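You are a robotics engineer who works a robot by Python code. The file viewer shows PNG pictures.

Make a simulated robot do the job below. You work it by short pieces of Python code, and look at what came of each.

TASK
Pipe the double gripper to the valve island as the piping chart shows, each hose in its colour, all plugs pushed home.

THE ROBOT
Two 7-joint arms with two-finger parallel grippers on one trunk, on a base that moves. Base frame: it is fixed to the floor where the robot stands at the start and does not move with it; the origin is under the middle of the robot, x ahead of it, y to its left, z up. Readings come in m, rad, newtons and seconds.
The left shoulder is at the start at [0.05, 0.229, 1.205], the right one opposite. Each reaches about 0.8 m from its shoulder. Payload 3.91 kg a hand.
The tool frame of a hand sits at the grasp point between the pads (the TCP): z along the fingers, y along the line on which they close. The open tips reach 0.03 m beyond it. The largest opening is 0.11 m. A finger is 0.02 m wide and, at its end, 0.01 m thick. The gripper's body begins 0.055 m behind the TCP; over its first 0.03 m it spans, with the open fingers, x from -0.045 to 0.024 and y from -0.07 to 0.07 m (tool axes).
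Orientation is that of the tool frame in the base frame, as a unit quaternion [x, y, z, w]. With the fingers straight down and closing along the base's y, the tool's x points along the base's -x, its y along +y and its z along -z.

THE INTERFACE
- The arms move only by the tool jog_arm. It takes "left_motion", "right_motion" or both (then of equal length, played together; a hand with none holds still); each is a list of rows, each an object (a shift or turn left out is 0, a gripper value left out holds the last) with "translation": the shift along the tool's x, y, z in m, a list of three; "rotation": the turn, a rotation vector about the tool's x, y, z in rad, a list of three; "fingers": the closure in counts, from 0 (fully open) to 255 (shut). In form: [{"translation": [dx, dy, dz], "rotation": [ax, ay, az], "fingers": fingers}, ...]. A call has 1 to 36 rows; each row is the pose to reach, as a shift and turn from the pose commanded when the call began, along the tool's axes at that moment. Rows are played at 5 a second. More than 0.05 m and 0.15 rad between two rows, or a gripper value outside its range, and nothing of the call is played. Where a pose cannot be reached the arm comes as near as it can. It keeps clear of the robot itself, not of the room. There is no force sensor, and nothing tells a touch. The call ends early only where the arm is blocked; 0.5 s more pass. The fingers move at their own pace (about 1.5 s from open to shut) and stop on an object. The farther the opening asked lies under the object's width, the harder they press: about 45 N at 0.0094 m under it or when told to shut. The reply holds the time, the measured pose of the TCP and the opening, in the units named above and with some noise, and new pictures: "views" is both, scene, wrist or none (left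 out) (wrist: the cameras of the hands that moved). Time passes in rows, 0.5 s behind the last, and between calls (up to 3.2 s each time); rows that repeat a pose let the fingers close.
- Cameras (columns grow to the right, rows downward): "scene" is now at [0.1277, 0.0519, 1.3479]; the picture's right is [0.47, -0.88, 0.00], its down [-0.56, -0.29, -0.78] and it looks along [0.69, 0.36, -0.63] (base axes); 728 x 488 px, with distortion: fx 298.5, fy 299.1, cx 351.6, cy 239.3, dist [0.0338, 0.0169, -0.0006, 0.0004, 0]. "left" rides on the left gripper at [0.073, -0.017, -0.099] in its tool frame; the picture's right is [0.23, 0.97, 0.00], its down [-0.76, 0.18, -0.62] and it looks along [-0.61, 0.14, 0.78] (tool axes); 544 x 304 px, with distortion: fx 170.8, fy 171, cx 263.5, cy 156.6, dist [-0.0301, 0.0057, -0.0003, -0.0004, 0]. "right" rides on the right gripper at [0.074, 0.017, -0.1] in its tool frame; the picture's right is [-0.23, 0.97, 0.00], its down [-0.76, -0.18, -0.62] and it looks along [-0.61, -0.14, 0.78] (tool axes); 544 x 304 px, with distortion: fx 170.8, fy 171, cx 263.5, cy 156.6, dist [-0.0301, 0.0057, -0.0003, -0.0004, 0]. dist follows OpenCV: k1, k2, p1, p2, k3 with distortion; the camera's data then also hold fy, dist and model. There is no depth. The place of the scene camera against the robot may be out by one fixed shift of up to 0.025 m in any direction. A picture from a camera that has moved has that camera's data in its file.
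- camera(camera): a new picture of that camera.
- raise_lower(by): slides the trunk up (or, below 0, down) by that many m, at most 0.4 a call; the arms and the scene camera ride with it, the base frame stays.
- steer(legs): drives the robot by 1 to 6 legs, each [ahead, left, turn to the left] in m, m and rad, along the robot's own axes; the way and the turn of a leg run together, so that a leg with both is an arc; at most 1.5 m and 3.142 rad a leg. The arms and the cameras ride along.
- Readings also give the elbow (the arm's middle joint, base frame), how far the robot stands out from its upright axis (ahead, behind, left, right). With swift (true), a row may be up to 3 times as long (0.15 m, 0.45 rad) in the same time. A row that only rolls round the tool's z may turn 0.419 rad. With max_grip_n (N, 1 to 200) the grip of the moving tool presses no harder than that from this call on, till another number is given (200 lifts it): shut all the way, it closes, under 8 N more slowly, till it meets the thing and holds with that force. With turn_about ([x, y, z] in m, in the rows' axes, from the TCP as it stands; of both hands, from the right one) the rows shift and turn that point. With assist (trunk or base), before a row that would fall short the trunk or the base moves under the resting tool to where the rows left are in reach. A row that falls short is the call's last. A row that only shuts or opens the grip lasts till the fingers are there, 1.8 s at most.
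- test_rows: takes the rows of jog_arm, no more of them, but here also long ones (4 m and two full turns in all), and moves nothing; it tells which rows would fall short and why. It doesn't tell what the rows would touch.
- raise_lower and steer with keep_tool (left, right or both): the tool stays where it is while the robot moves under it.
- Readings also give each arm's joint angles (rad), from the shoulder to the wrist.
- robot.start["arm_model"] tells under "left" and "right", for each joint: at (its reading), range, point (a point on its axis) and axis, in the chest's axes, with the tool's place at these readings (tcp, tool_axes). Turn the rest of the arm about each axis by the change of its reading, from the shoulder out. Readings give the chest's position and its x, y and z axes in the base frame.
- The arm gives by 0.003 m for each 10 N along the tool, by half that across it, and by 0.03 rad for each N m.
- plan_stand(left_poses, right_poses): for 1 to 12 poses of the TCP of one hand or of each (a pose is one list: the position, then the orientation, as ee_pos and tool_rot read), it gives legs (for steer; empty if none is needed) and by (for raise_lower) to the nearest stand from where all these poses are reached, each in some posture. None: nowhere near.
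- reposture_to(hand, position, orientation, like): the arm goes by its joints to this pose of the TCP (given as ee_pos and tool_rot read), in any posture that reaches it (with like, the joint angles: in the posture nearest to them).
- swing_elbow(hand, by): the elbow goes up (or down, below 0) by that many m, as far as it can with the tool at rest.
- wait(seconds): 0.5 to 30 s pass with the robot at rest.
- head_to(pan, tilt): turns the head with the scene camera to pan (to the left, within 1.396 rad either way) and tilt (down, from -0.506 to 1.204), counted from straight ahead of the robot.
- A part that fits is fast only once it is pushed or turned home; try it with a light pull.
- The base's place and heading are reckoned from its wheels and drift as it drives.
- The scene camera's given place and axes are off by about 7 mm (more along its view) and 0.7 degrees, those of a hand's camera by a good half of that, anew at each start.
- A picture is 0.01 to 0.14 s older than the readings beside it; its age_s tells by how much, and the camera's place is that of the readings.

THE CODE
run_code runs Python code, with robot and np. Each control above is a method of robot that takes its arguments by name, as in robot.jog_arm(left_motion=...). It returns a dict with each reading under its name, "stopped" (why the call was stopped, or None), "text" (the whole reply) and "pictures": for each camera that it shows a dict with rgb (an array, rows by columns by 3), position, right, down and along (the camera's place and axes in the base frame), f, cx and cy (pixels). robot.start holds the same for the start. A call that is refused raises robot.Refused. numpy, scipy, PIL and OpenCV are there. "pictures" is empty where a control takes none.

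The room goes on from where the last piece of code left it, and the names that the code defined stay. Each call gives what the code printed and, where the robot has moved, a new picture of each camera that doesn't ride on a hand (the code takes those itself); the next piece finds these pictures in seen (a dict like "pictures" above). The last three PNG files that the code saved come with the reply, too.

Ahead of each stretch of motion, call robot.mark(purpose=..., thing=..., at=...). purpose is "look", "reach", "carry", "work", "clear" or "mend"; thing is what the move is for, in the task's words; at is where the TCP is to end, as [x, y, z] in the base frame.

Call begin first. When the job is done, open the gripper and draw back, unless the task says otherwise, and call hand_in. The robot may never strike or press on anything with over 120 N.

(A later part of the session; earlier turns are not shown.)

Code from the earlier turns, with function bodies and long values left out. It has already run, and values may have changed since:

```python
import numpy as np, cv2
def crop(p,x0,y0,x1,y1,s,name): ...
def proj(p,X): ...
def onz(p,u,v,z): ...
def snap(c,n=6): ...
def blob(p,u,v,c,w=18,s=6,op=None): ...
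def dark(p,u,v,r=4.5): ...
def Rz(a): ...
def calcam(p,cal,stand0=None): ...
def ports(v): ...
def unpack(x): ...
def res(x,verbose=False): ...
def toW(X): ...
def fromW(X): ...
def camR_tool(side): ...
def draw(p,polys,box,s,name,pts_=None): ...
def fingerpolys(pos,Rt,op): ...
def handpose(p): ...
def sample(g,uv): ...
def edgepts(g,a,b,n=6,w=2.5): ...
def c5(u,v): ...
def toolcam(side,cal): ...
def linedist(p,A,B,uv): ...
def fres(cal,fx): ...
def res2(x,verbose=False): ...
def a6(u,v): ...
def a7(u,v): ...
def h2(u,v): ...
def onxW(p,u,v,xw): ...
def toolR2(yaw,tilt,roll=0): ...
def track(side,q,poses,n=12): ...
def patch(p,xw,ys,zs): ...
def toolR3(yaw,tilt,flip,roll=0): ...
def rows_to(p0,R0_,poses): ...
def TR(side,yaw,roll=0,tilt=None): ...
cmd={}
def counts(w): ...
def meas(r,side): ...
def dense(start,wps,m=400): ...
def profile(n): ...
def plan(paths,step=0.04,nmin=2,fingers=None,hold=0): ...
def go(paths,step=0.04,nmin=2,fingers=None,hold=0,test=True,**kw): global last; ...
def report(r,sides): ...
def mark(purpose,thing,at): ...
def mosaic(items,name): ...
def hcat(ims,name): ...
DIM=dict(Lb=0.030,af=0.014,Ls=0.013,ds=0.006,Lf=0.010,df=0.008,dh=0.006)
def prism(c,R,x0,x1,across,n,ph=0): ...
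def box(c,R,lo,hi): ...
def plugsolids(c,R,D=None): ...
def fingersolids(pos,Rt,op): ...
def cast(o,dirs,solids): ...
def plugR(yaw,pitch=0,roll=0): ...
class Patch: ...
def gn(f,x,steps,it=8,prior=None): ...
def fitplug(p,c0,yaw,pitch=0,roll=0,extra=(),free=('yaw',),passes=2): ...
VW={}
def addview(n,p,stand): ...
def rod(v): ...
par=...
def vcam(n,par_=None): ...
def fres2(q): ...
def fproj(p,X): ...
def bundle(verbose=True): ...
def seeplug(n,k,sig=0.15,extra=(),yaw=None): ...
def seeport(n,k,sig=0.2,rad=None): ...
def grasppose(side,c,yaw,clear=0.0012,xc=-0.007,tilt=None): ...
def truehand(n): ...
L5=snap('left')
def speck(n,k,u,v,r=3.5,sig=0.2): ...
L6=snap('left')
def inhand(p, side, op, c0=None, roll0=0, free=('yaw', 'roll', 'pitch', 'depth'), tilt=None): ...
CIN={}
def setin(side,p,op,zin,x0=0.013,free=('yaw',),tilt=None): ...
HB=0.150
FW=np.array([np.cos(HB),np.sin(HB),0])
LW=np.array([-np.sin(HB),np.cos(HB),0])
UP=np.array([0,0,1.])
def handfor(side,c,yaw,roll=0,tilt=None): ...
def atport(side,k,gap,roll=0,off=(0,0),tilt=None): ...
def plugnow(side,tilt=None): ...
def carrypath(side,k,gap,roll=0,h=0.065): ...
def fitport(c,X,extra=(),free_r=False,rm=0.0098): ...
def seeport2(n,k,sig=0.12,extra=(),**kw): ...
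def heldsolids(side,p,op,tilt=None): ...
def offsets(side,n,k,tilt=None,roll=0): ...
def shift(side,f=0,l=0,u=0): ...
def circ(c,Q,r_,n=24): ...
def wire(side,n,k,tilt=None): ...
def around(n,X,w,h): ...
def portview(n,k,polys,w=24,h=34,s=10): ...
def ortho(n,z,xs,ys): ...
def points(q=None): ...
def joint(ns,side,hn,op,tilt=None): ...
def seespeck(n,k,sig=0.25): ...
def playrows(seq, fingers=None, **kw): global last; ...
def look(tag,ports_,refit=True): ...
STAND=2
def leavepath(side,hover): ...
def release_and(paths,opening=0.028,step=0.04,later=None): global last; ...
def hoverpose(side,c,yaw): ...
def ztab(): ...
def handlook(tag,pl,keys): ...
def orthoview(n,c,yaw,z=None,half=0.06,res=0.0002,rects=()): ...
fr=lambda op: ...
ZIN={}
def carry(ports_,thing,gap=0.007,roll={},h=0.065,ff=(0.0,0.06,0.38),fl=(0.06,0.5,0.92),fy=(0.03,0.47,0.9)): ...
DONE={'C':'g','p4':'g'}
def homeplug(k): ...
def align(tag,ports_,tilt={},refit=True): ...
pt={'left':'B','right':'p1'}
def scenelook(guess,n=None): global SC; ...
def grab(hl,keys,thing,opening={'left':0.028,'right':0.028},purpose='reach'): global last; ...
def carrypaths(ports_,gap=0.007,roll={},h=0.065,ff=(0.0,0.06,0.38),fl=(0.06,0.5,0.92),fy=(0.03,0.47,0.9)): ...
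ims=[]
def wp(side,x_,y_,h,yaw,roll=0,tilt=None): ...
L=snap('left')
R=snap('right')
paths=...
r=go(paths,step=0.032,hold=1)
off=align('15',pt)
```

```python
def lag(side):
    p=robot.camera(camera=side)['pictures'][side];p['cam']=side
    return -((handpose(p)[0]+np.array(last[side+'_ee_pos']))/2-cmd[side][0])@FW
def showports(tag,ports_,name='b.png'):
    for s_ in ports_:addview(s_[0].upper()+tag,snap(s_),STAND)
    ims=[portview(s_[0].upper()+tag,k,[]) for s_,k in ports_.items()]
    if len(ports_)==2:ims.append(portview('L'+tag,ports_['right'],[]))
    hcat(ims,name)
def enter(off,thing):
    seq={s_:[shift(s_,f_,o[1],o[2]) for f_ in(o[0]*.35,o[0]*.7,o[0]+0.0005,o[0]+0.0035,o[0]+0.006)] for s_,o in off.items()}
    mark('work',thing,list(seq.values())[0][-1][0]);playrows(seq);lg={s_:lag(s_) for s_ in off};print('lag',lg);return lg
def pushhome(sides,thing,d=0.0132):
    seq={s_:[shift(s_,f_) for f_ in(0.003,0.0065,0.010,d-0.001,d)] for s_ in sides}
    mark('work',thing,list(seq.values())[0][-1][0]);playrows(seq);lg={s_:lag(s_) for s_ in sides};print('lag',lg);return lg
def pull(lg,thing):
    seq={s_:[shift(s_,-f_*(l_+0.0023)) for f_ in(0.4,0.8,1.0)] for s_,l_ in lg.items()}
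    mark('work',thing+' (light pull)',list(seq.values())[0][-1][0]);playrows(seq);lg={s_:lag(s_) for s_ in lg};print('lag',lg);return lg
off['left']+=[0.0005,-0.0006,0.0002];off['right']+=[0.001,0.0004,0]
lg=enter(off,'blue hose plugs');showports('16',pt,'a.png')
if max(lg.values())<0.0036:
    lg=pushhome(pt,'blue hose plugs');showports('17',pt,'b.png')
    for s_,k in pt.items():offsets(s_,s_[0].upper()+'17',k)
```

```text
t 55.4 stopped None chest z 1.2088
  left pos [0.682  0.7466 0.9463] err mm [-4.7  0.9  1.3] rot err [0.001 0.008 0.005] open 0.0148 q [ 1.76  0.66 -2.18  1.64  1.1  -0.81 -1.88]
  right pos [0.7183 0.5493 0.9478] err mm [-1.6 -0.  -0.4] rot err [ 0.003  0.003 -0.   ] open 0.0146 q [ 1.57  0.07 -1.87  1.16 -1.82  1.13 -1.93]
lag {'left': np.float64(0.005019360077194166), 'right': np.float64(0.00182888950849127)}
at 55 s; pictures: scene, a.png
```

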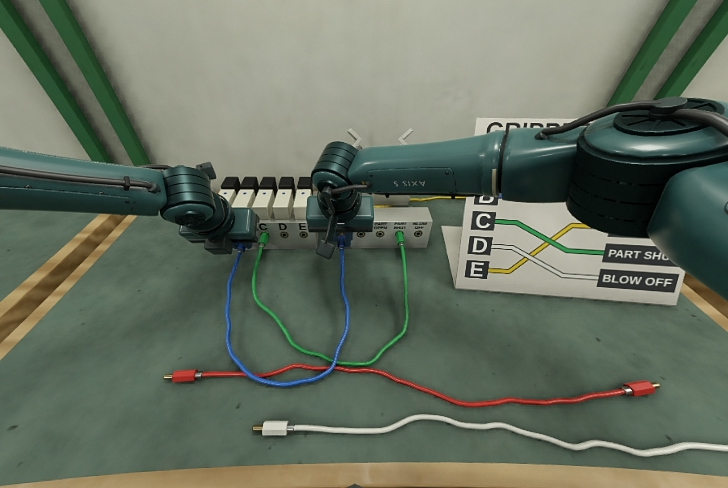

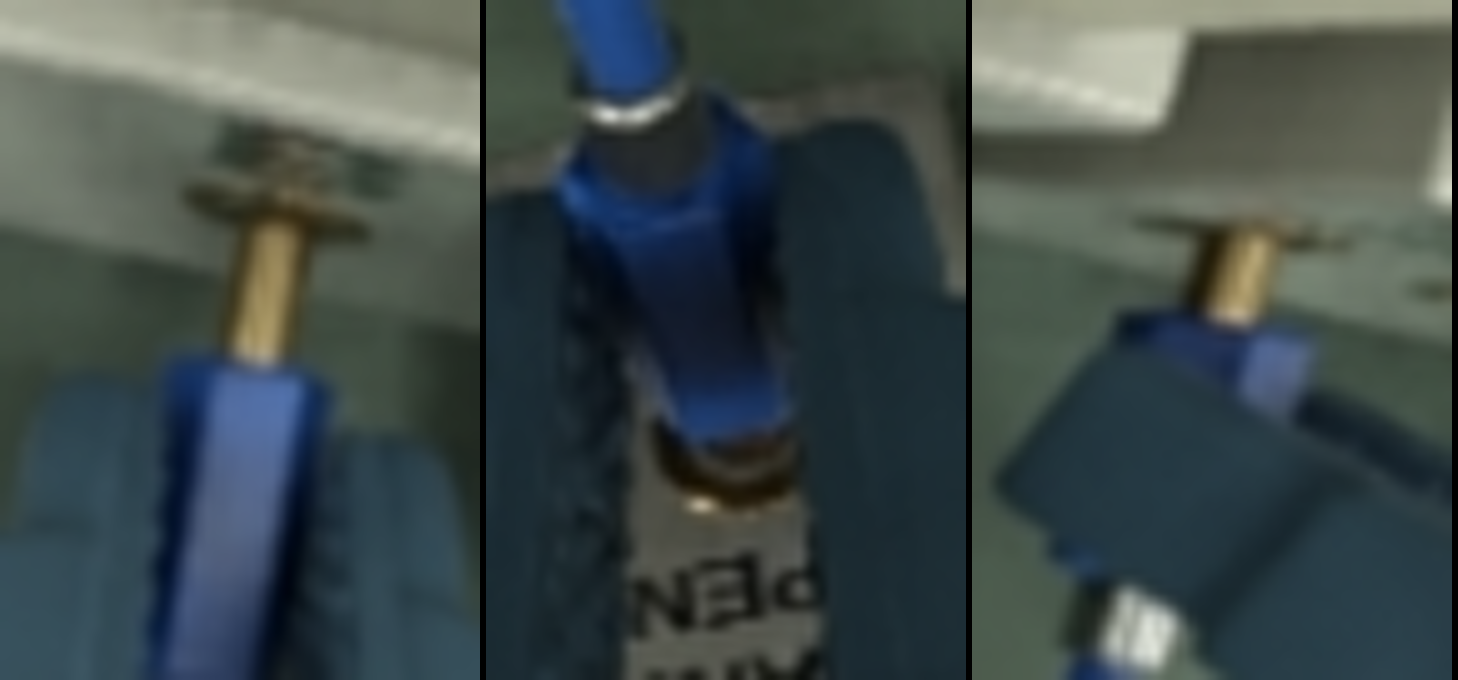

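```python
print(proj(vcam('R16'),points()['B']),proj(vcam('R16'),points()['C']))
S=snap('scene',10);addview('Sy2',S,2)
mosaic([(VW['R16'][0],(444,70,544,170),8),(S,(215,215,285,275),10)],'a.png')
ims=[]
for n,k in(('L8','C'),('L9','C'),('L15','B'),('L16','B')):
    ims.append(draw(vcam(n),[],(245,80,285,130),9,None))
hcat(ims,'b.png')
for n in('L8','L9','L10','L11','L15','L16'):print(n,handpose(VW[n][0])[0],par.get('v'+n))
print([handpose(p)[0][2] for p in(L5,L6)])
```

```text
[[522.1876  98.0486]] [[464.9698 109.3029]]
L8 [0.6811 0.7078 0.9458] [ 0.0003 -0.0007  0.0003  0.0012  0.0004  0.0013]
L9 [0.6894 0.7077 0.9463] None
L10 [0.6985 0.7085 0.9466] None
L11 [0.6985 0.7083 0.9477] None
L15 [0.6749 0.7464 0.9473] [-0.0006  0.0005  0.0003  0.0001  0.0003  0.0001]
L16 [0.6812 0.745  0.9446] None
[np.float64(0.9136003675136332), np.float64(0.913215463796629)]
at 55 s; pictures: a.png, b.png
```

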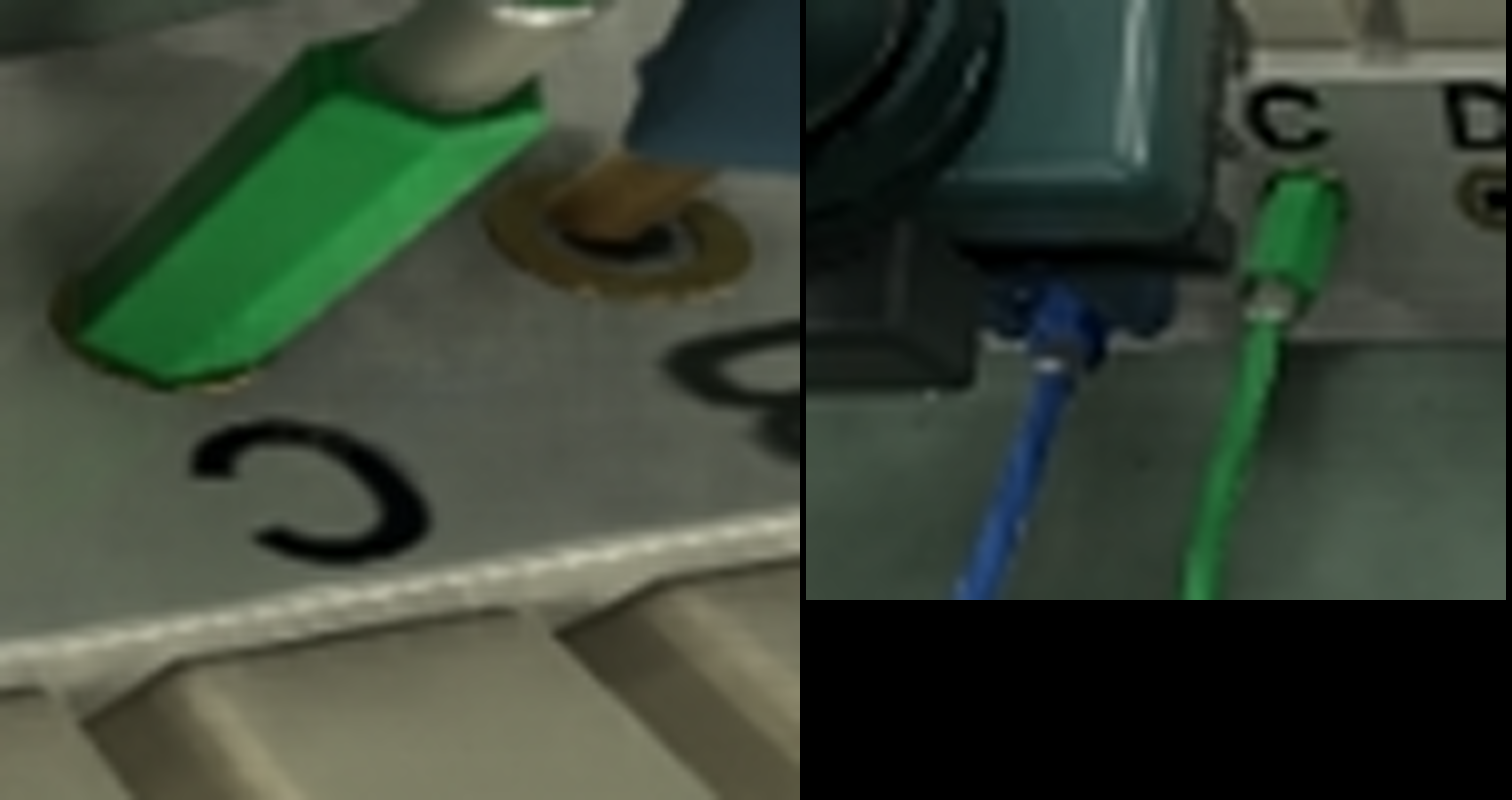

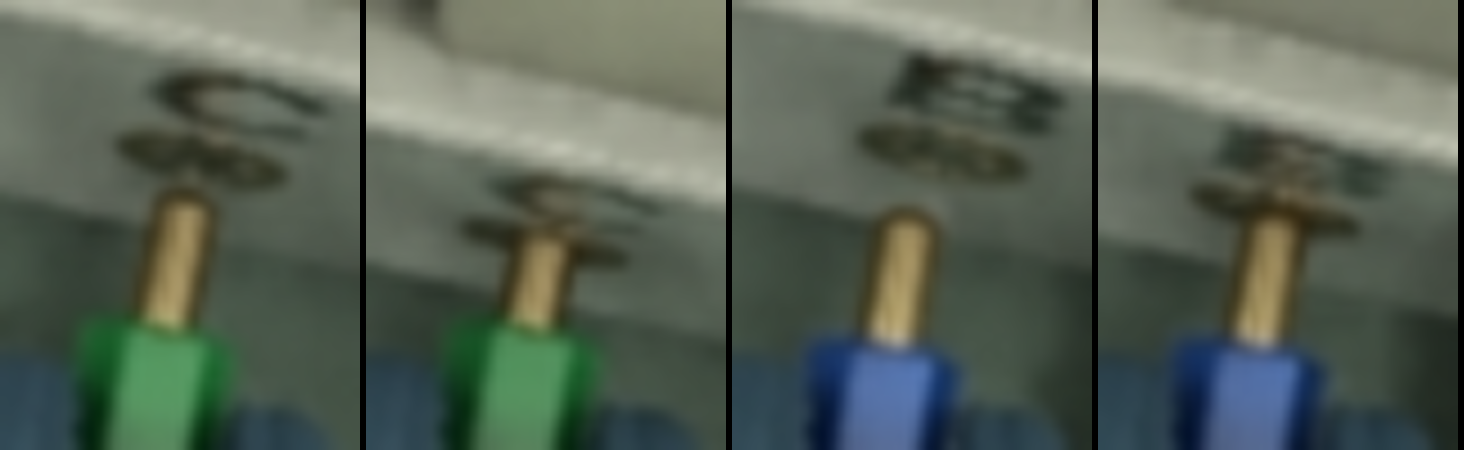

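```python
ZIN['left']=-0.0264;CIN['left'][2]=-0.0264
seq={'left':[shift('left',-0.004,0,0),shift('left',-0.008,0,0.0015),shift('left',-0.008,0.0002,0.0028),shift('left',-0.0055,0.0002,0.0028),shift('left',-0.003,0.0002,0.0028),shift('left',0.0005,0.0002,0.0028)]}
mark('mend','blue hose plug at B',seq['left'][-1][0]);playrows(seq);lg={s_:lag(s_) for s_ in pt};print(lg)
showports('17',pt,'a.png');mosaic([(VW['R17'][0],(444,70,544,170),8)],'c.png')
if max(lg.values())<0.0036:
    lg=pushhome(pt,'blue hose plugs');showports('18',pt,'b.png')
    for s_,k in pt.items():offsets(s_,s_[0].upper()+'18',k)
```

```text
t 57.0 stopped None chest z 1.2089
  left pos [0.6858 0.747  0.9473] err mm [-1.4  1.1 -0.5] rot err [0.    0.004 0.   ] open 0.0148 q [ 1.76  0.66 -2.17  1.64  1.11 -0.81 -1.9 ]
{'left': np.float64(0.0007321559782579816), 'right': np.float64(0.0005533839746341957)}
t 58.2 stopped None chest z 1.209
  left pos [0.696  0.7486 0.9481] err mm [-4.2  0.7  0.3] rot err [0.003 0.006 0.005] open 0.0148 q [ 1.75  0.64 -2.16  1.58  1.14 -0.8  -1.93]
  right pos [0.7279 0.5528 0.9491] err mm [-5.1  1.5  0.9] rot err [-0.003  0.009 -0.002] open 0.0146 q [ 1.56  0.04 -1.86  1.09 -1.79  1.13 -1.99]
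lag {'left': np.float64(0.0044796297163059665), 'right': np.float64(0.005337968684497029)}
left B port minus tip (fwd,left,up) mm [-14.4   0.7   0.4] axis [ 0.005 -0.007]
right p1 port minus tip (fwd,left,up) mm [-14.1  -0.7  -0.9] axis [-0.002 -0.009]
at 58 s; pictures: scene, a.png, c.png, b.png
```

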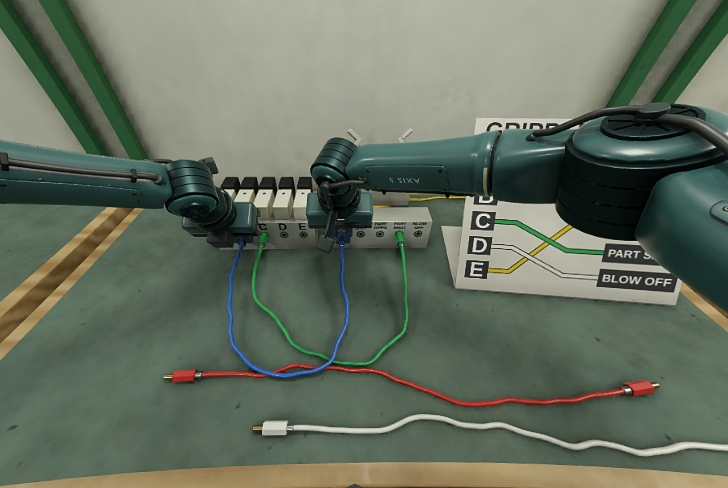

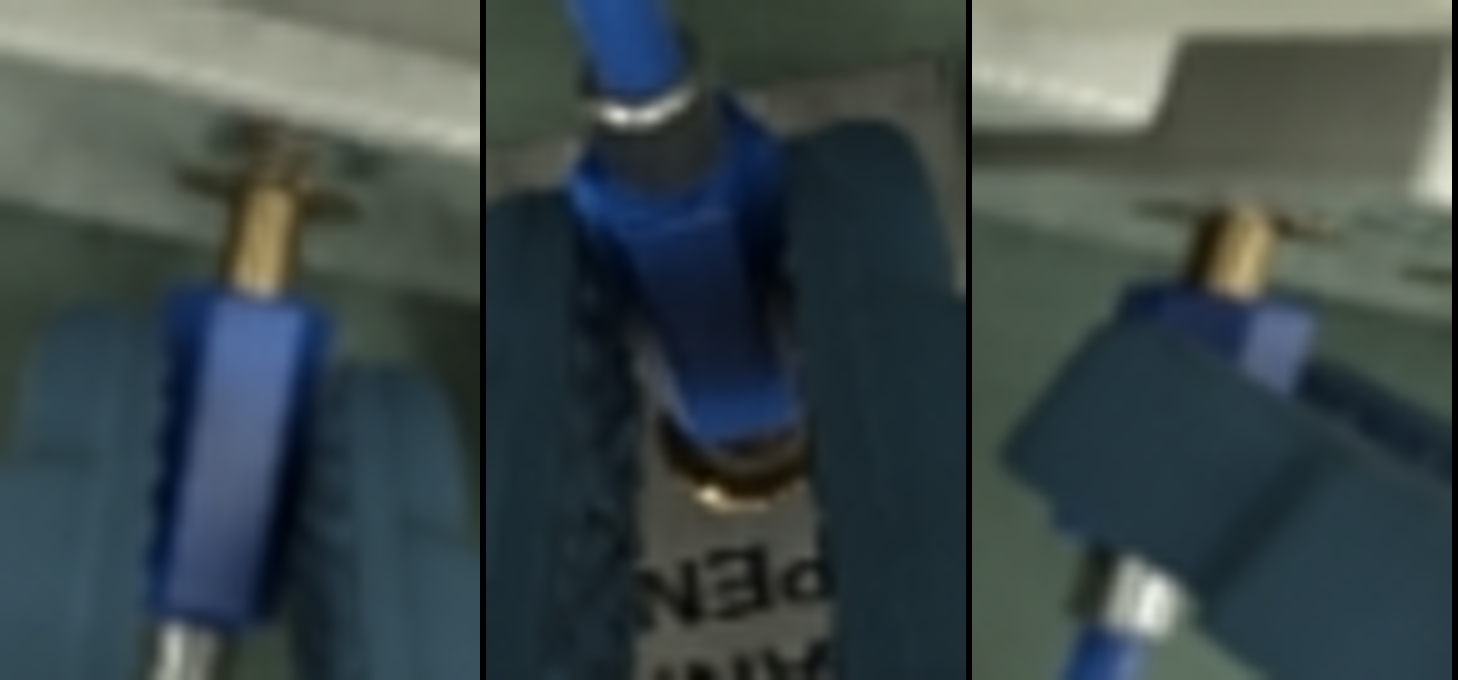

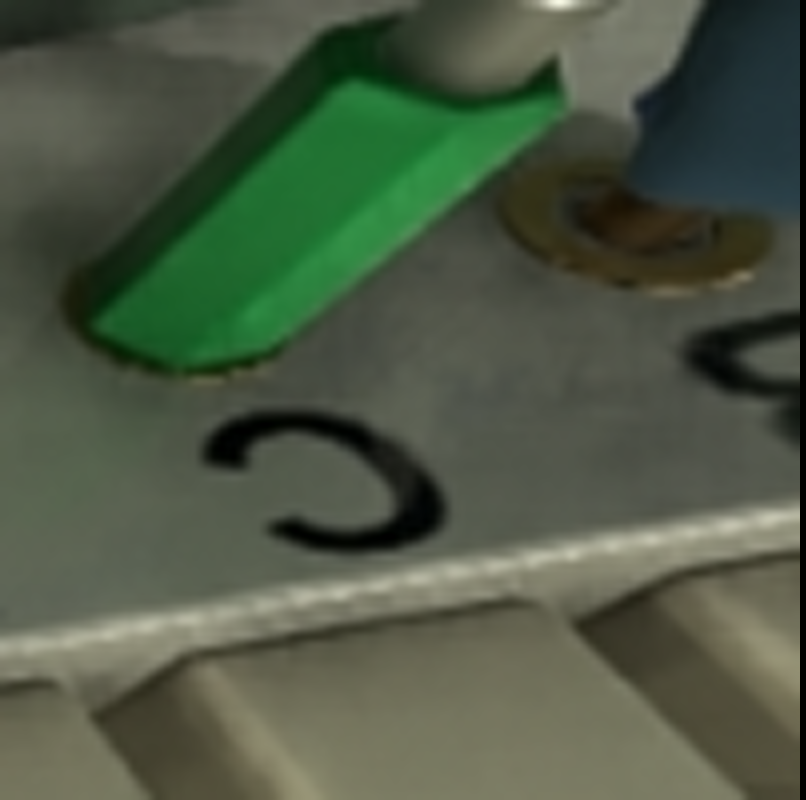

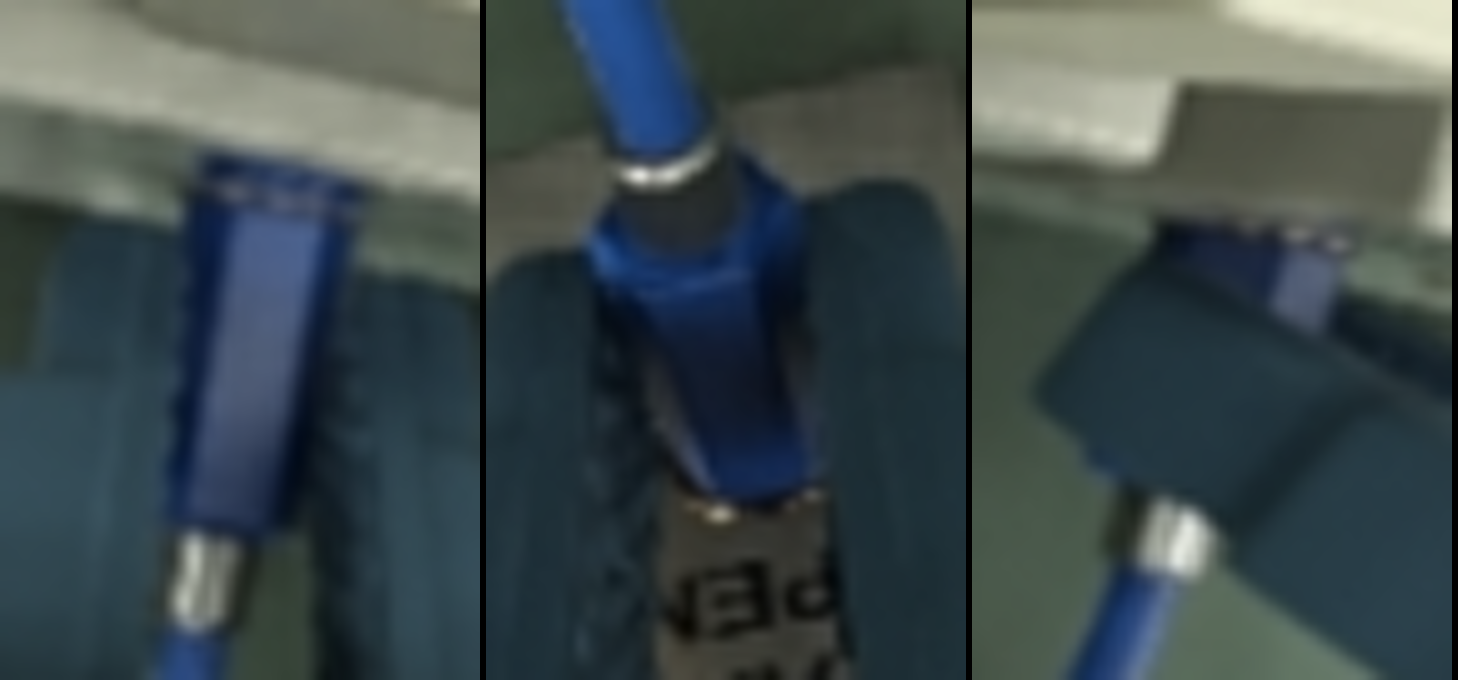

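```python
lg=pull(lg,'blue hose plugs');showports('19',pt,'a.png')
for s_,k in pt.items():offsets(s_,s_[0].upper()+'19',k)
S=snap('scene');addview('Sy3',S,2)
pl=scenelook({'rL':(points()['rL'],1.72),'rR':(onz(vcam('Sy3'),640,388,par['zp'][0]),-1.25),'wL':(points()['wL'],1.70)},'Sy3')
```

```text
t 59.0 stopped None chest z 1.2098
  left pos [0.6957 0.7487 0.9477] err mm [ 2.2  1.8 -0.1] rot err [ 0.002 -0.002  0.005] open 0.0148 q [ 1.75  0.65 -2.16  1.6   1.11 -0.8  -1.91]
  right pos [0.7276 0.5525 0.9486] err mm [2.2 2.4 0.4] rot err [ 0.008 -0.005  0.   ] open 0.0146 q [ 1.57  0.06 -1.87  1.12 -1.81  1.12 -1.96]
lag {'left': np.float64(-0.0015615739018471537), 'right': np.float64(-0.002547147529624733)}
left B port minus tip (fwd,left,up) mm [-13.5   1.2   0.9] axis [0.006 0.004]
right p1 port minus tip (fwd,left,up) mm [-15.3  -1.2  -1.5] axis [0.002 0.004]
rL [0.4495 0.7353 0.8868] vs guess mm [0.8 0.6 0. ] yaw 1.759 guess 1.72 rms 4.6
rR [0.5243 0.1041 0.8868] vs guess mm [-1.7  1.5 -0. ] yaw -1.222 guess -1.25 rms 5.7
wL [0.4015 0.5849 0.8868] vs guess mm [ 0.6 -0.3  0. ] yaw 1.697 guess 1.7 rms 4.4
at 59 s; pictures: scene, a.png
```

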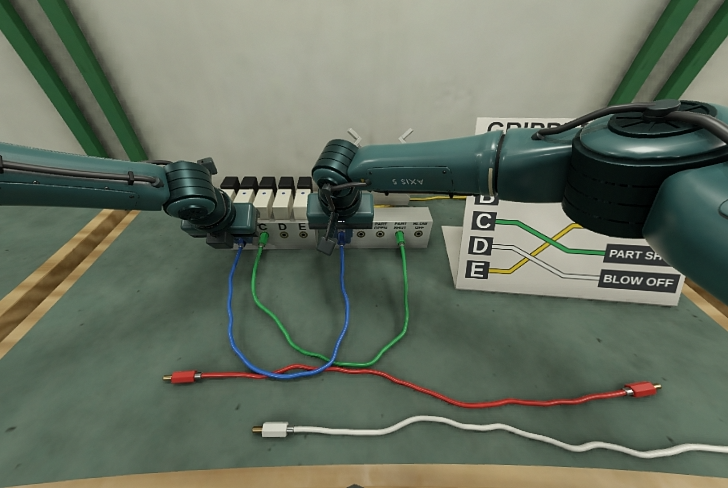

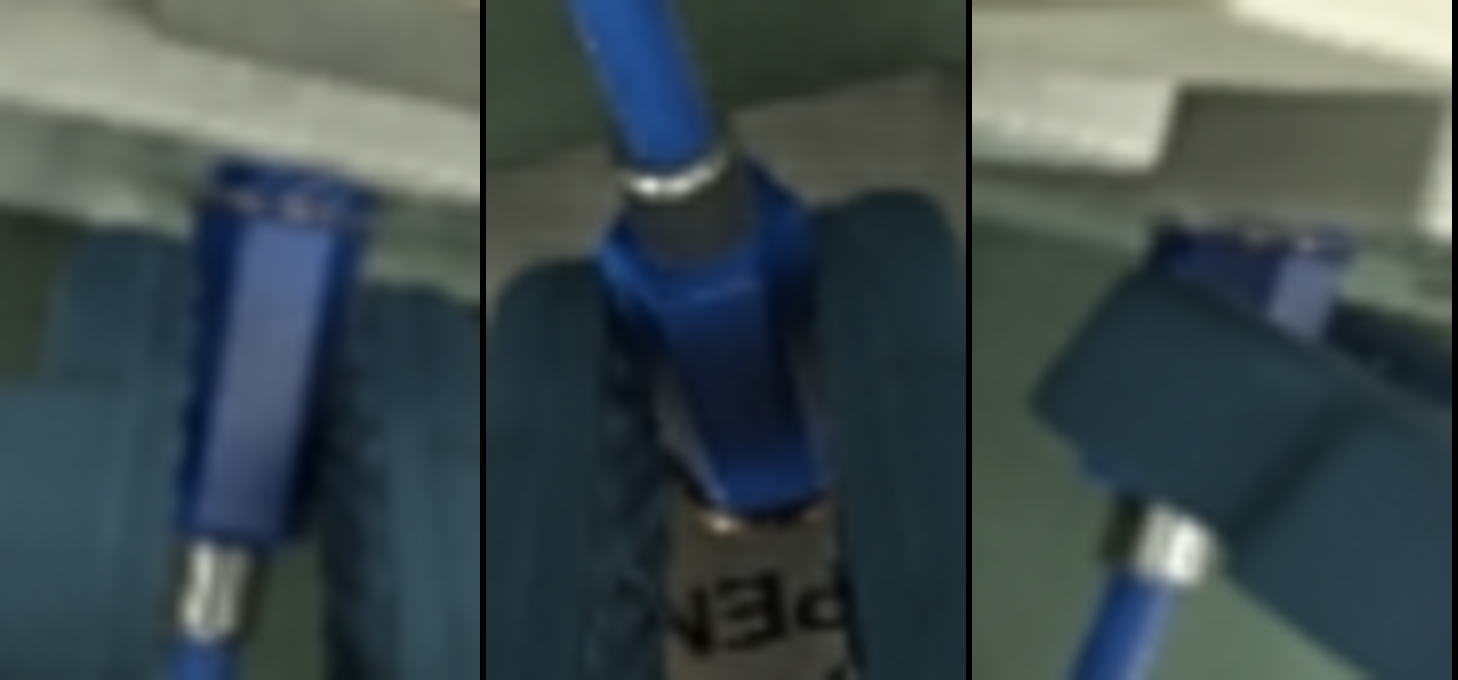

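```python
DONE.update(B='b',p1='b')
pl['rR']=(pl['rR'][0]+LW*0.002,pl['rR'][1]-0.025)
paths={s_:leavepath(s_,hoverpose(s_,*pl['r'+s_[0].upper()])) for s_ in('left','right')}
mark('reach','red hose',paths['left'][-1][0])
r=release_and(paths,opening=0.026)
hl=handlook('20',pl,{'left':'rL','right':'rR'})
```

```text
t 63.6 stopped None chest z 1.2102
  left pos [0.4522 0.7214 0.9513] err mm [-0.   0.3 -0.1] rot err [-0.     0.002 -0.001] open 0.0255 q [ 1.72  0.61 -2.08  2.11  1.43 -1.7  -0.04]
  right pos [0.5214 0.114  0.949 ] err mm [ 0.3 -0.6 -3.3] rot err [-0.004  0.003 -0.001] open 0.0253 q [ 1.82  1.39 -2.16  2.28 -2.05  1.55 -0.78]
rL vs expected mm [ 0.9 -1.   0. ] yaw 1.748 1.759 rms 3.1 hand err [ 0.8 -1.3 -0.9]
rR vs expected mm [ 1.2 -0.8  0. ] yaw -1.229 -1.247 rms 4.6 hand err [ 1.4 -0.6 -2.2]
at 64 s; pictures: scene, a.png
```

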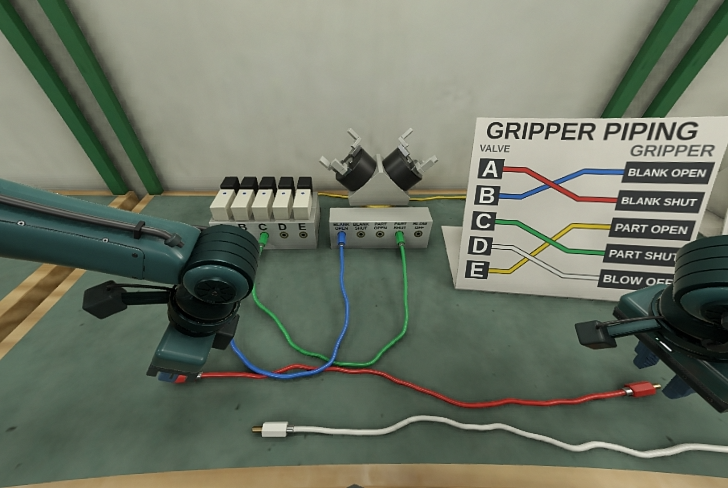

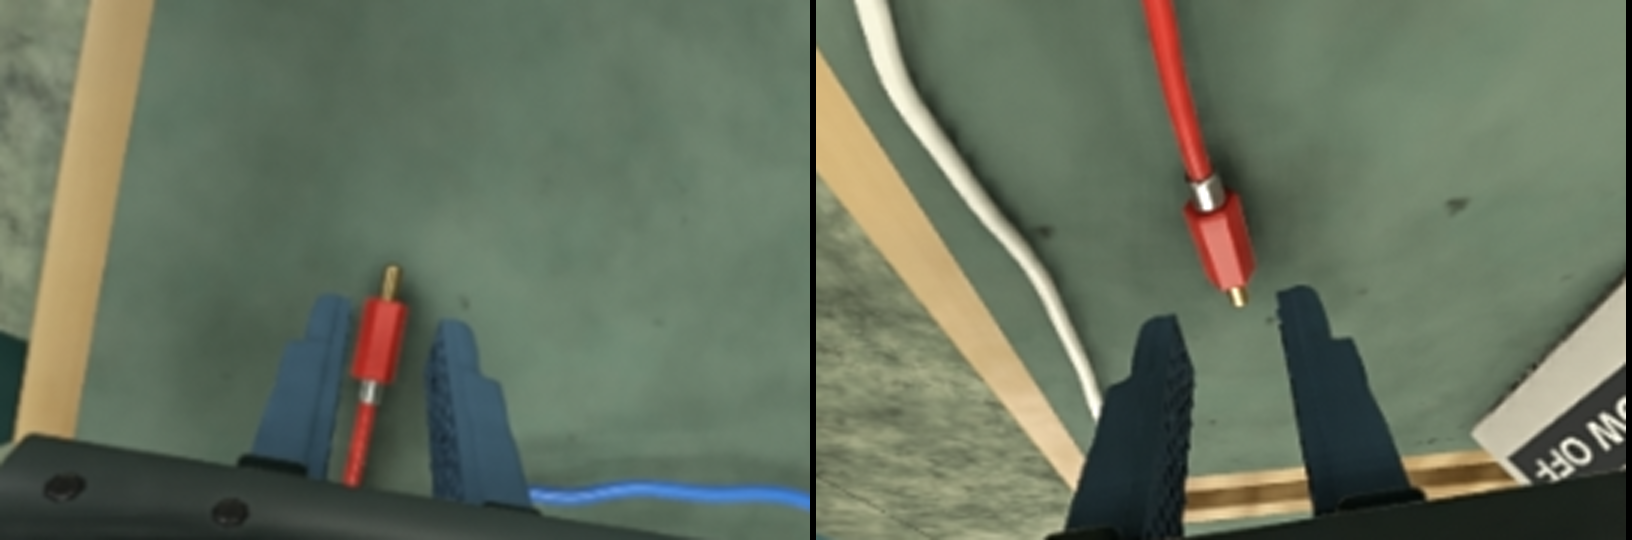

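```python
ZFIX={'left':-0.0264,'right':-0.0272}
def fixz(sides):
    for s_ in sides:
        print(s_,'ZIN from readings',round(ZIN[s_],4));ZIN[s_]=0.7*ZFIX[s_]+0.3*ZIN[s_];setin(s_,snap(s_),last[s_+'_opening'],ZIN[s_])
CLR={'left':0.002,'right':0.002}
r=grab(hl,{'left':'rL','right':'rR'},'red hose plugs',{'left':0.026,'right':0.026});fixz(('left','right'))
assert 0.013<min(r['left_opening'],r['right_opening'])
def pw(side):c,y=plugnow(side);return toW(c),y-HB
(cl,yl),(cr,yr)=pw('left'),pw('right');print(cl,yl,cr,yr)
paths={'left':[wp('left',cl[0],cl[1],0.03,yl-0.04),wp('left',0.44,0.24,0.085,1.1),wp('left',0.50,0.25,0.11,0.52)],
       'right':[wp('right',cr[0],cr[1]+0.008,0.035,yr+0.04),wp('right',0.435,-0.35,0.12,-1.0),wp('right',0.51,-0.22,0.15,-0.55)]}
mark('carry','red hose',paths['left'][-1][0])
r=go(paths,step=0.028)
```

```text
t 65.5 stopped None chest z 1.2006
  left pos [0.4516 0.7212 0.9122] err mm [-1.   0.4 -0. ] rot err [0.001 0.    0.003] open 0.0145 q [ 1.68  0.57 -2.14  2.07  1.38 -1.64 -0.02]
  right pos [0.5218 0.1143 0.9135] err mm [0.3 0.2 0.4] rot err [0.001 0.002 0.003] open 0.0142 q [ 1.74  1.36 -2.2   2.25 -2.12  1.47 -0.76]
left in hand [ 0.015   0.     -0.0251] yaw -0.003 pitch 0.000 rms 6.5 [259.3754 132.8366]
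right in hand [ 0.0089 -0.0003 -0.0274] yaw 0.007 pitch 0.000 rms 5.5 [267.8893 130.3304]
left ZIN from readings -0.0251
left in hand [ 0.0151 -0.0001 -0.026 ] yaw -0.002 pitch 0.000 rms 6.4 [259.4561 132.7638]
right ZIN from readings -0.0274
right in hand [ 0.0087 -0.0003 -0.0273] yaw 0.007 pitch 0.000 rms 5.4 [267.8855 130.3204]
[0.4266 0.2377 0.8862] 1.5977762764683874 [ 0.4027 -0.3961  0.8858] -1.3792743851508737
t 69.4 stopped None chest z 1.1996
  left pos [0.5085 0.7497 1.0225] err mm [-0.2 -0.2 -0.3] rot err [ 0.002 -0.003  0.   ] open 0.0145 q [ 2.03  0.92 -2.14  2.34  1.09 -1.44 -1.16]
  right pos [0.5969 0.3028 1.0613] err mm [ 1.8  2.8 -2.7] rot err [ 0.001 -0.     0.002] open 0.0142 q [ 1.91  0.87 -1.82  2.16 -1.76  1.56 -1.32]
at 69 s; pictures: scene, a.png
```

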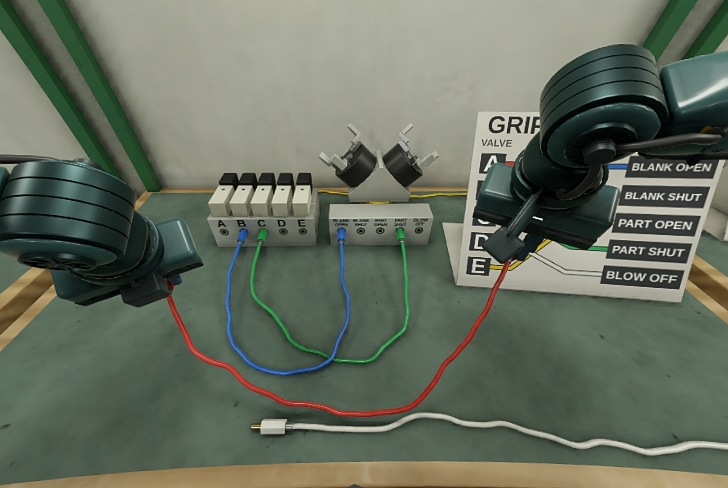

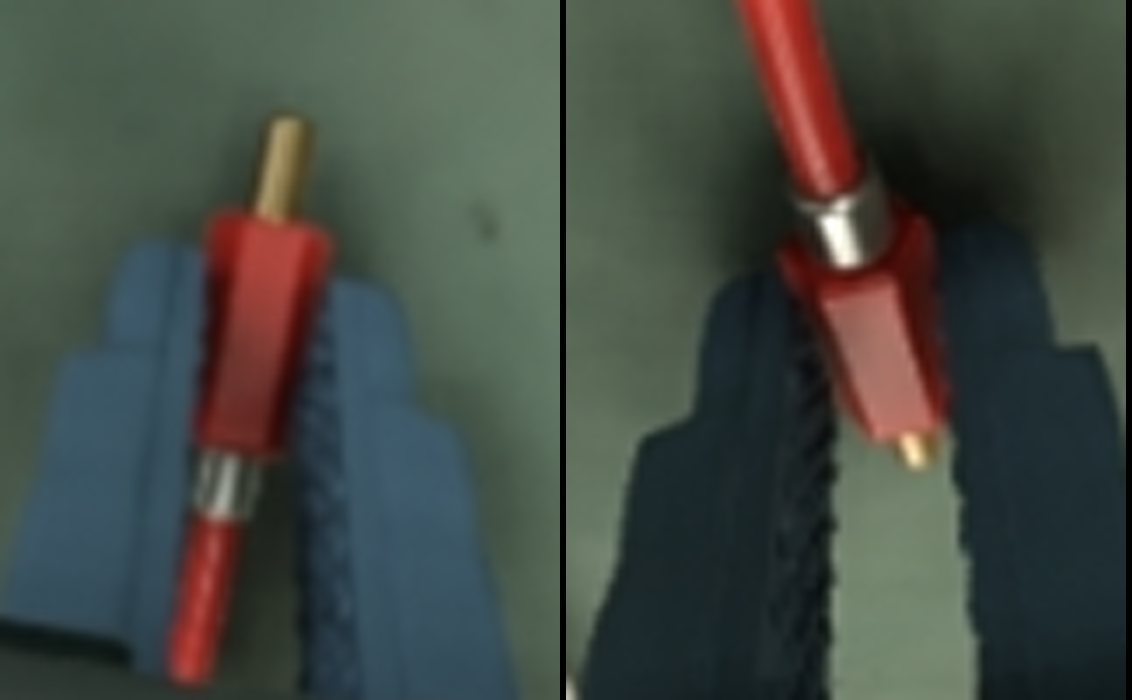

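```python
pt={'left':'A','right':'p2'}
paths={'right':[wp('right',0.595,-0.07,0.125,-0.12),atport('right','p2',0.03,off=(0,0.004)),atport('right','p2',0.007,off=(-0.0005,0))],
       'left':[wp('left',0.59,0.25,0.10,0.1),atport('left','A',0.03,off=(0,0.004)),atport('left','A',0.007,off=(-0.001,0))]}
mark('carry','red hose',paths['left'][-1][0])
r=go(paths,step=0.032,hold=1)
assert min(r['left_opening'],r['right_opening'])>0.01
keep=dict(CIN);off=align('21',pt);print(keep,cmd['left'][0][2],cmd['right'][0][2],handpose(VW['L21'][0])[0],handpose(VW['R21'][0])[0])
```

```text
t 72.6 stopped None chest z 1.1995
  right pos [0.7157 0.5074 0.947 ] err mm [ 1.1 -1.  -1.3] rot err [0.005 0.005 0.002] open 0.0142 q [ 1.58  0.22 -1.84  1.34 -1.86  1.16 -1.92]
  left pos [0.6665 0.7831 0.9481] err mm [-0.1 -0.9  1. ] rot err [0.004 0.004 0.003] open 0.0145 q [ 1.77  0.81 -2.14  1.71  1.09 -0.83 -1.98]
L21 A dl,dz mm [0.35 2.12] 6.6 []
L21 D dl,dz mm [2.37 1.6 ] 8.3 []
L21 E dl,dz mm [4.59 3.29] 10.1 []
R21 D dl,dz mm [-0.2  -0.15] 6.5 []
R21 E dl,dz mm [-0.21 -0.11] 6.2 []
R21 p5 dl,dz mm [-0.31  0.16] 7.5 []
left in hand [ 0.0147  0.0001 -0.026 ] yaw -0.007 pitch 0.000 rms 7.4 [259.188  133.1281]
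   slip mm [-0.4  0.2  0. ] view corr [-0.5 -0.2  0.6 -0.4  0.2 -0.5]
left A port minus tip (fwd,left,up) mm [ 6.6  1.7 -1.6] axis [ 0.003 -0.   ]
right in hand [ 0.01    0.     -0.0273] yaw 0.019 pitch 0.000 rms 6.6 [268.5811 131.2309]
   slip mm [1.3 0.3 0. ] view corr [ 0.   0.2 -0.   0.6  0.1 -0.1]
right p2 port minus tip (fwd,left,up) mm [7.3 1.4 0.5] axis [-0.001 -0.005]
{'left': array([ 0.0151, -0.0001, -0.026 ]), 'right': array([ 0.0087, -0.0003, -0.0273])} 0.947071342414146 0.94833427535087 [0.6677 0.7834 0.948 ] [0.7146 0.5071 0.948 ]
at 73 s; pictures: scene, a.png
```

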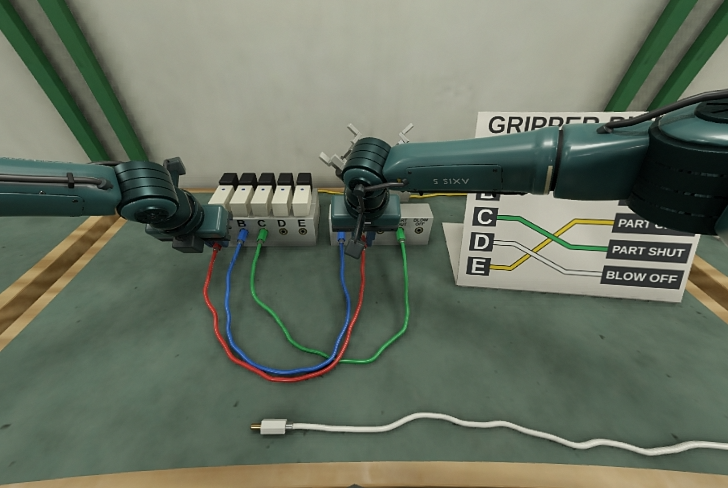

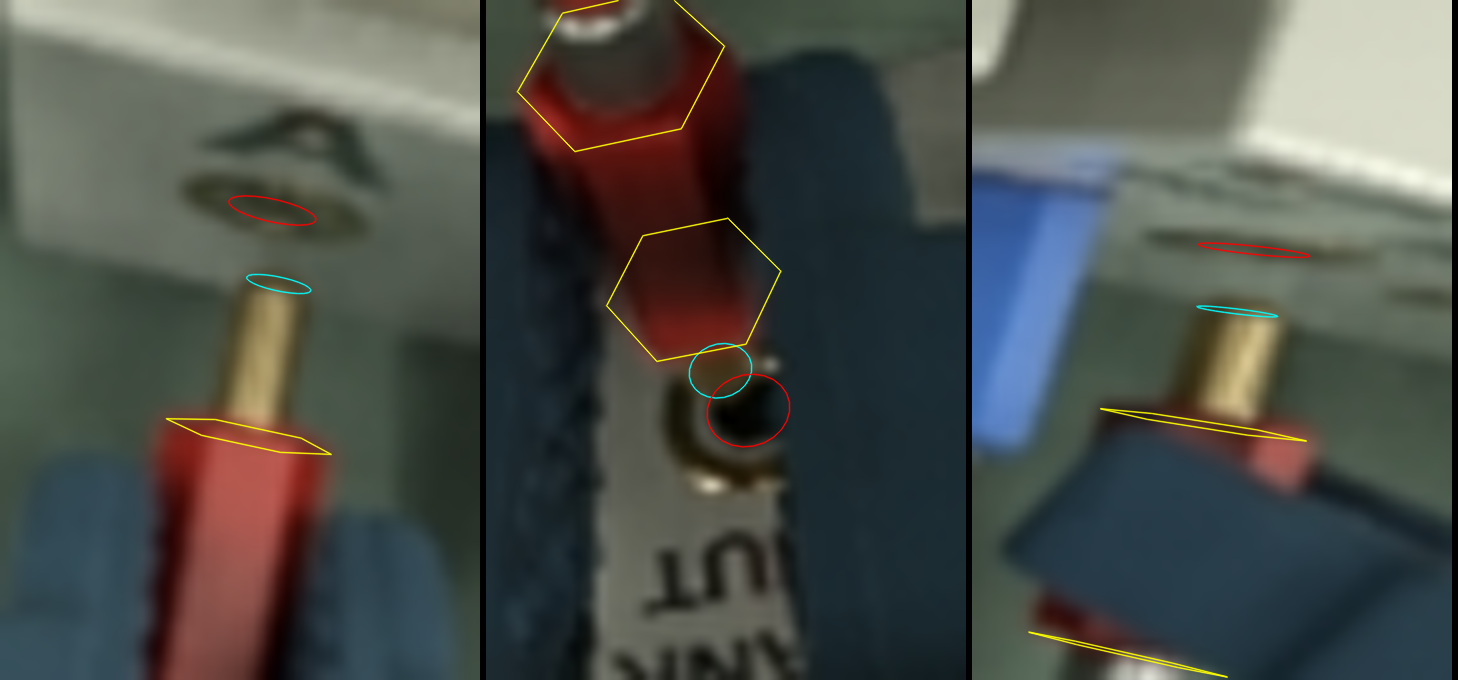

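```python
off={'left':np.array([0.0066,0.0009,0.0001]),'right':np.array([0.0068,0.0011,0.0005])}
lg=enter(off,'red hose plugs');showports('22',pt,'a.png')
if max(lg.values())<0.0033:
    lg=pushhome(pt,'red hose plugs');showports('23',pt,'b.png')
    for s_,k in pt.items():offsets(s_,s_[0].upper()+'23',k)
```

```text
t 74.2 stopped None chest z 1.2001
  left pos [0.6783 0.7861 0.9471] err mm [-0.7 -0.7 -0.1] rot err [0.002 0.006 0.003] open 0.0145 q [ 1.76  0.78 -2.13  1.65  1.13 -0.81 -2.02]
  right pos [0.7271 0.5099 0.9485] err mm [ 0.1 -1.5 -0.3] rot err [0.004 0.009 0.004] open 0.0142 q [ 1.57  0.2  -1.83  1.26 -1.84  1.16 -1.97]
lag {'left': np.float64(0.0013233230335745081), 'right': np.float64(0.0009087377883167401)}
t 75.4 stopped None chest z 1.2003
  left pos [0.6873 0.7879 0.9479] err mm [-4.7 -0.9  0.7] rot err [0.001 0.01  0.003] open 0.0145 q [ 1.75  0.76 -2.12  1.6   1.17 -0.81 -2.06]
  right pos [0.7352 0.5127 0.9479] err mm [-4.9 -0.7 -0.9] rot err [-0.005  0.008 -0.   ] open 0.0142 q [ 1.57  0.17 -1.83  1.2  -1.83  1.16 -2.01]
lag {'left': np.float64(0.005259045821669055), 'right': np.float64(0.0045233588084079976)}
left A port minus tip (fwd,left,up) mm [-12.7   0.6  -0.9] axis [ 0.004 -0.009]
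right p2 port minus tip (fwd,left,up) mm [-14.5   0.3  -1.1] axis [-0.    -0.011]
at 75 s; pictures: scene, a.png, b.png
```

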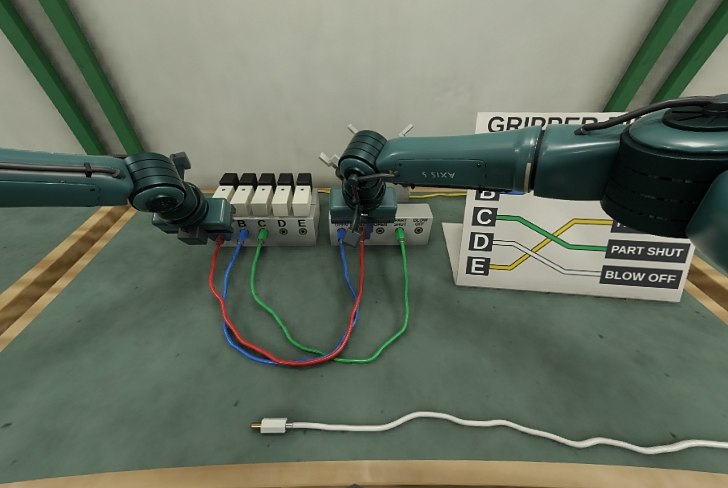

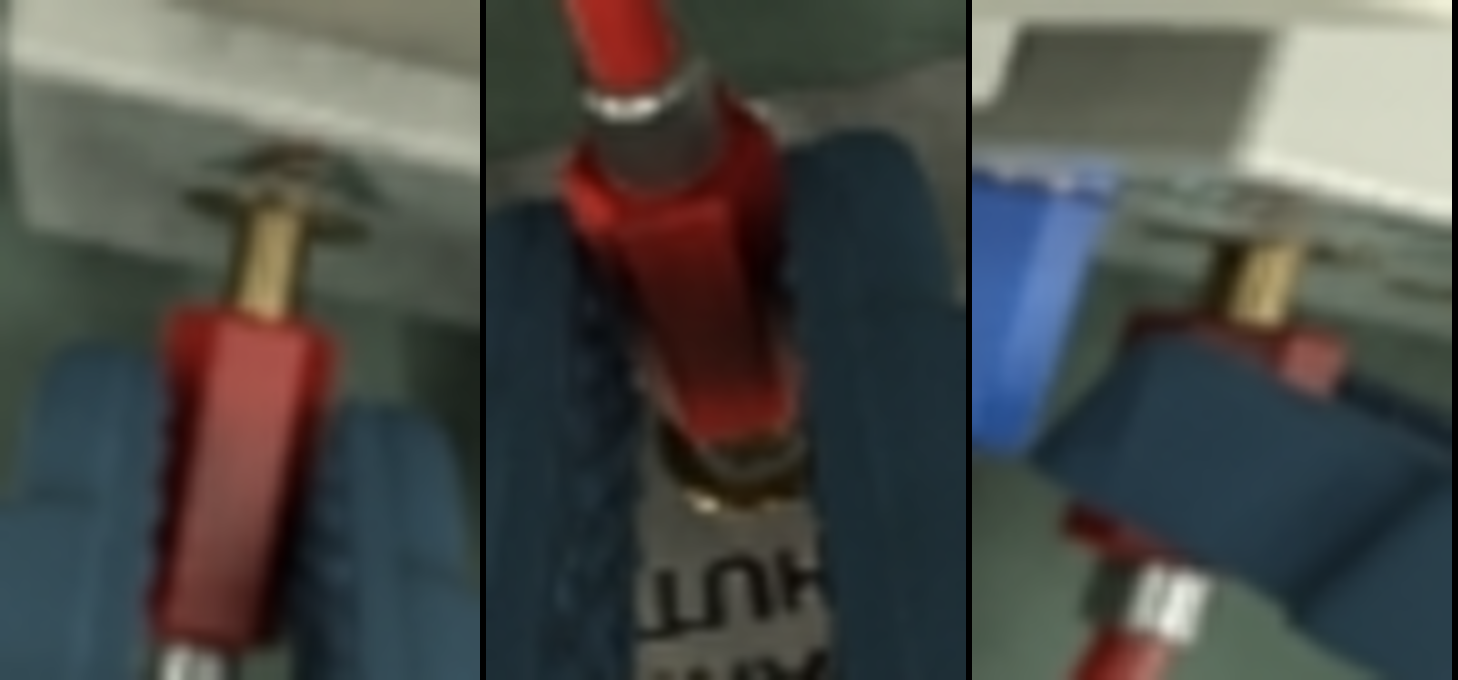

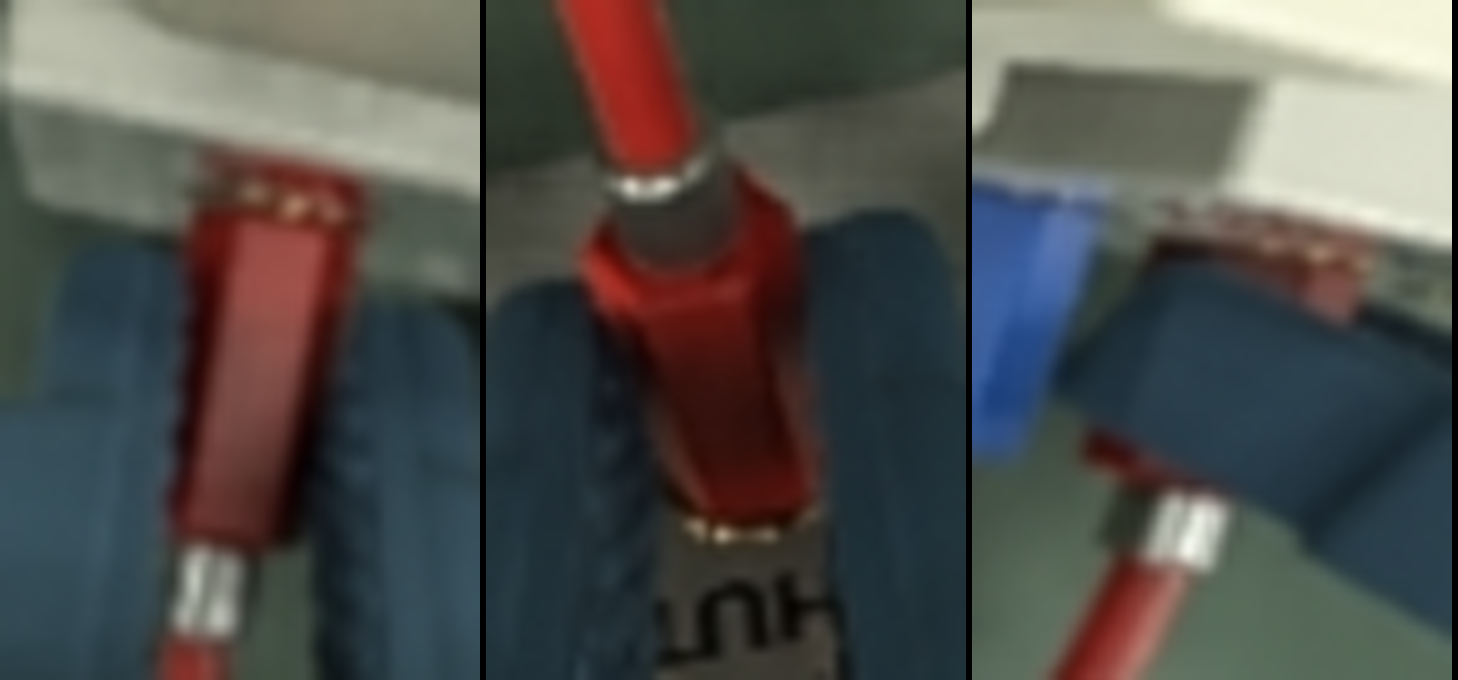

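```python
seq={s_:[shift(s_,0.0015)]+[shift(s_,-f_*(l_+0.0025)) for f_ in(0.1,0.5,0.85,1.0)] for s_,l_ in lg.items()}
mark('work','red hose plugs',seq['left'][-1][0]);playrows(seq);print({s_:lag(s_) for s_ in pt})
showports('24',pt,'a.png')
for s_,k in pt.items():offsets(s_,s_[0].upper()+'24',k)
hcat([draw(vcam(n),[],(240,95,285,140),10,None) for n in('L11','L19','L23','L24')],'b.png')
```

```text
t 76.7 stopped None chest z 1.1995
  left pos [0.6863 0.7873 0.9468] err mm [ 2.  -0.3 -0.4] rot err [ 0.005 -0.004  0.001] open 0.0145 q [ 1.75  0.77 -2.12  1.62  1.13 -0.8  -2.04]
  right pos [0.7351 0.5125 0.9477] err mm [ 1.9  0.1 -1.1] rot err [-0.003  0.002  0.002] open 0.0142 q [ 1.57  0.18 -1.83  1.22 -1.84  1.15 -1.99]
{'left': np.float64(-0.0019125182916757784), 'right': np.float64(-0.0016669390588369569)}
left A port minus tip (fwd,left,up) mm [-13.1  -1.6  -0.2] axis [0.002 0.007]
right p2 port minus tip (fwd,left,up) mm [-13.3  -0.2  -2. ] axis [-0.    -0.002]
at 77 s; pictures: scene, a.png, b.png
```

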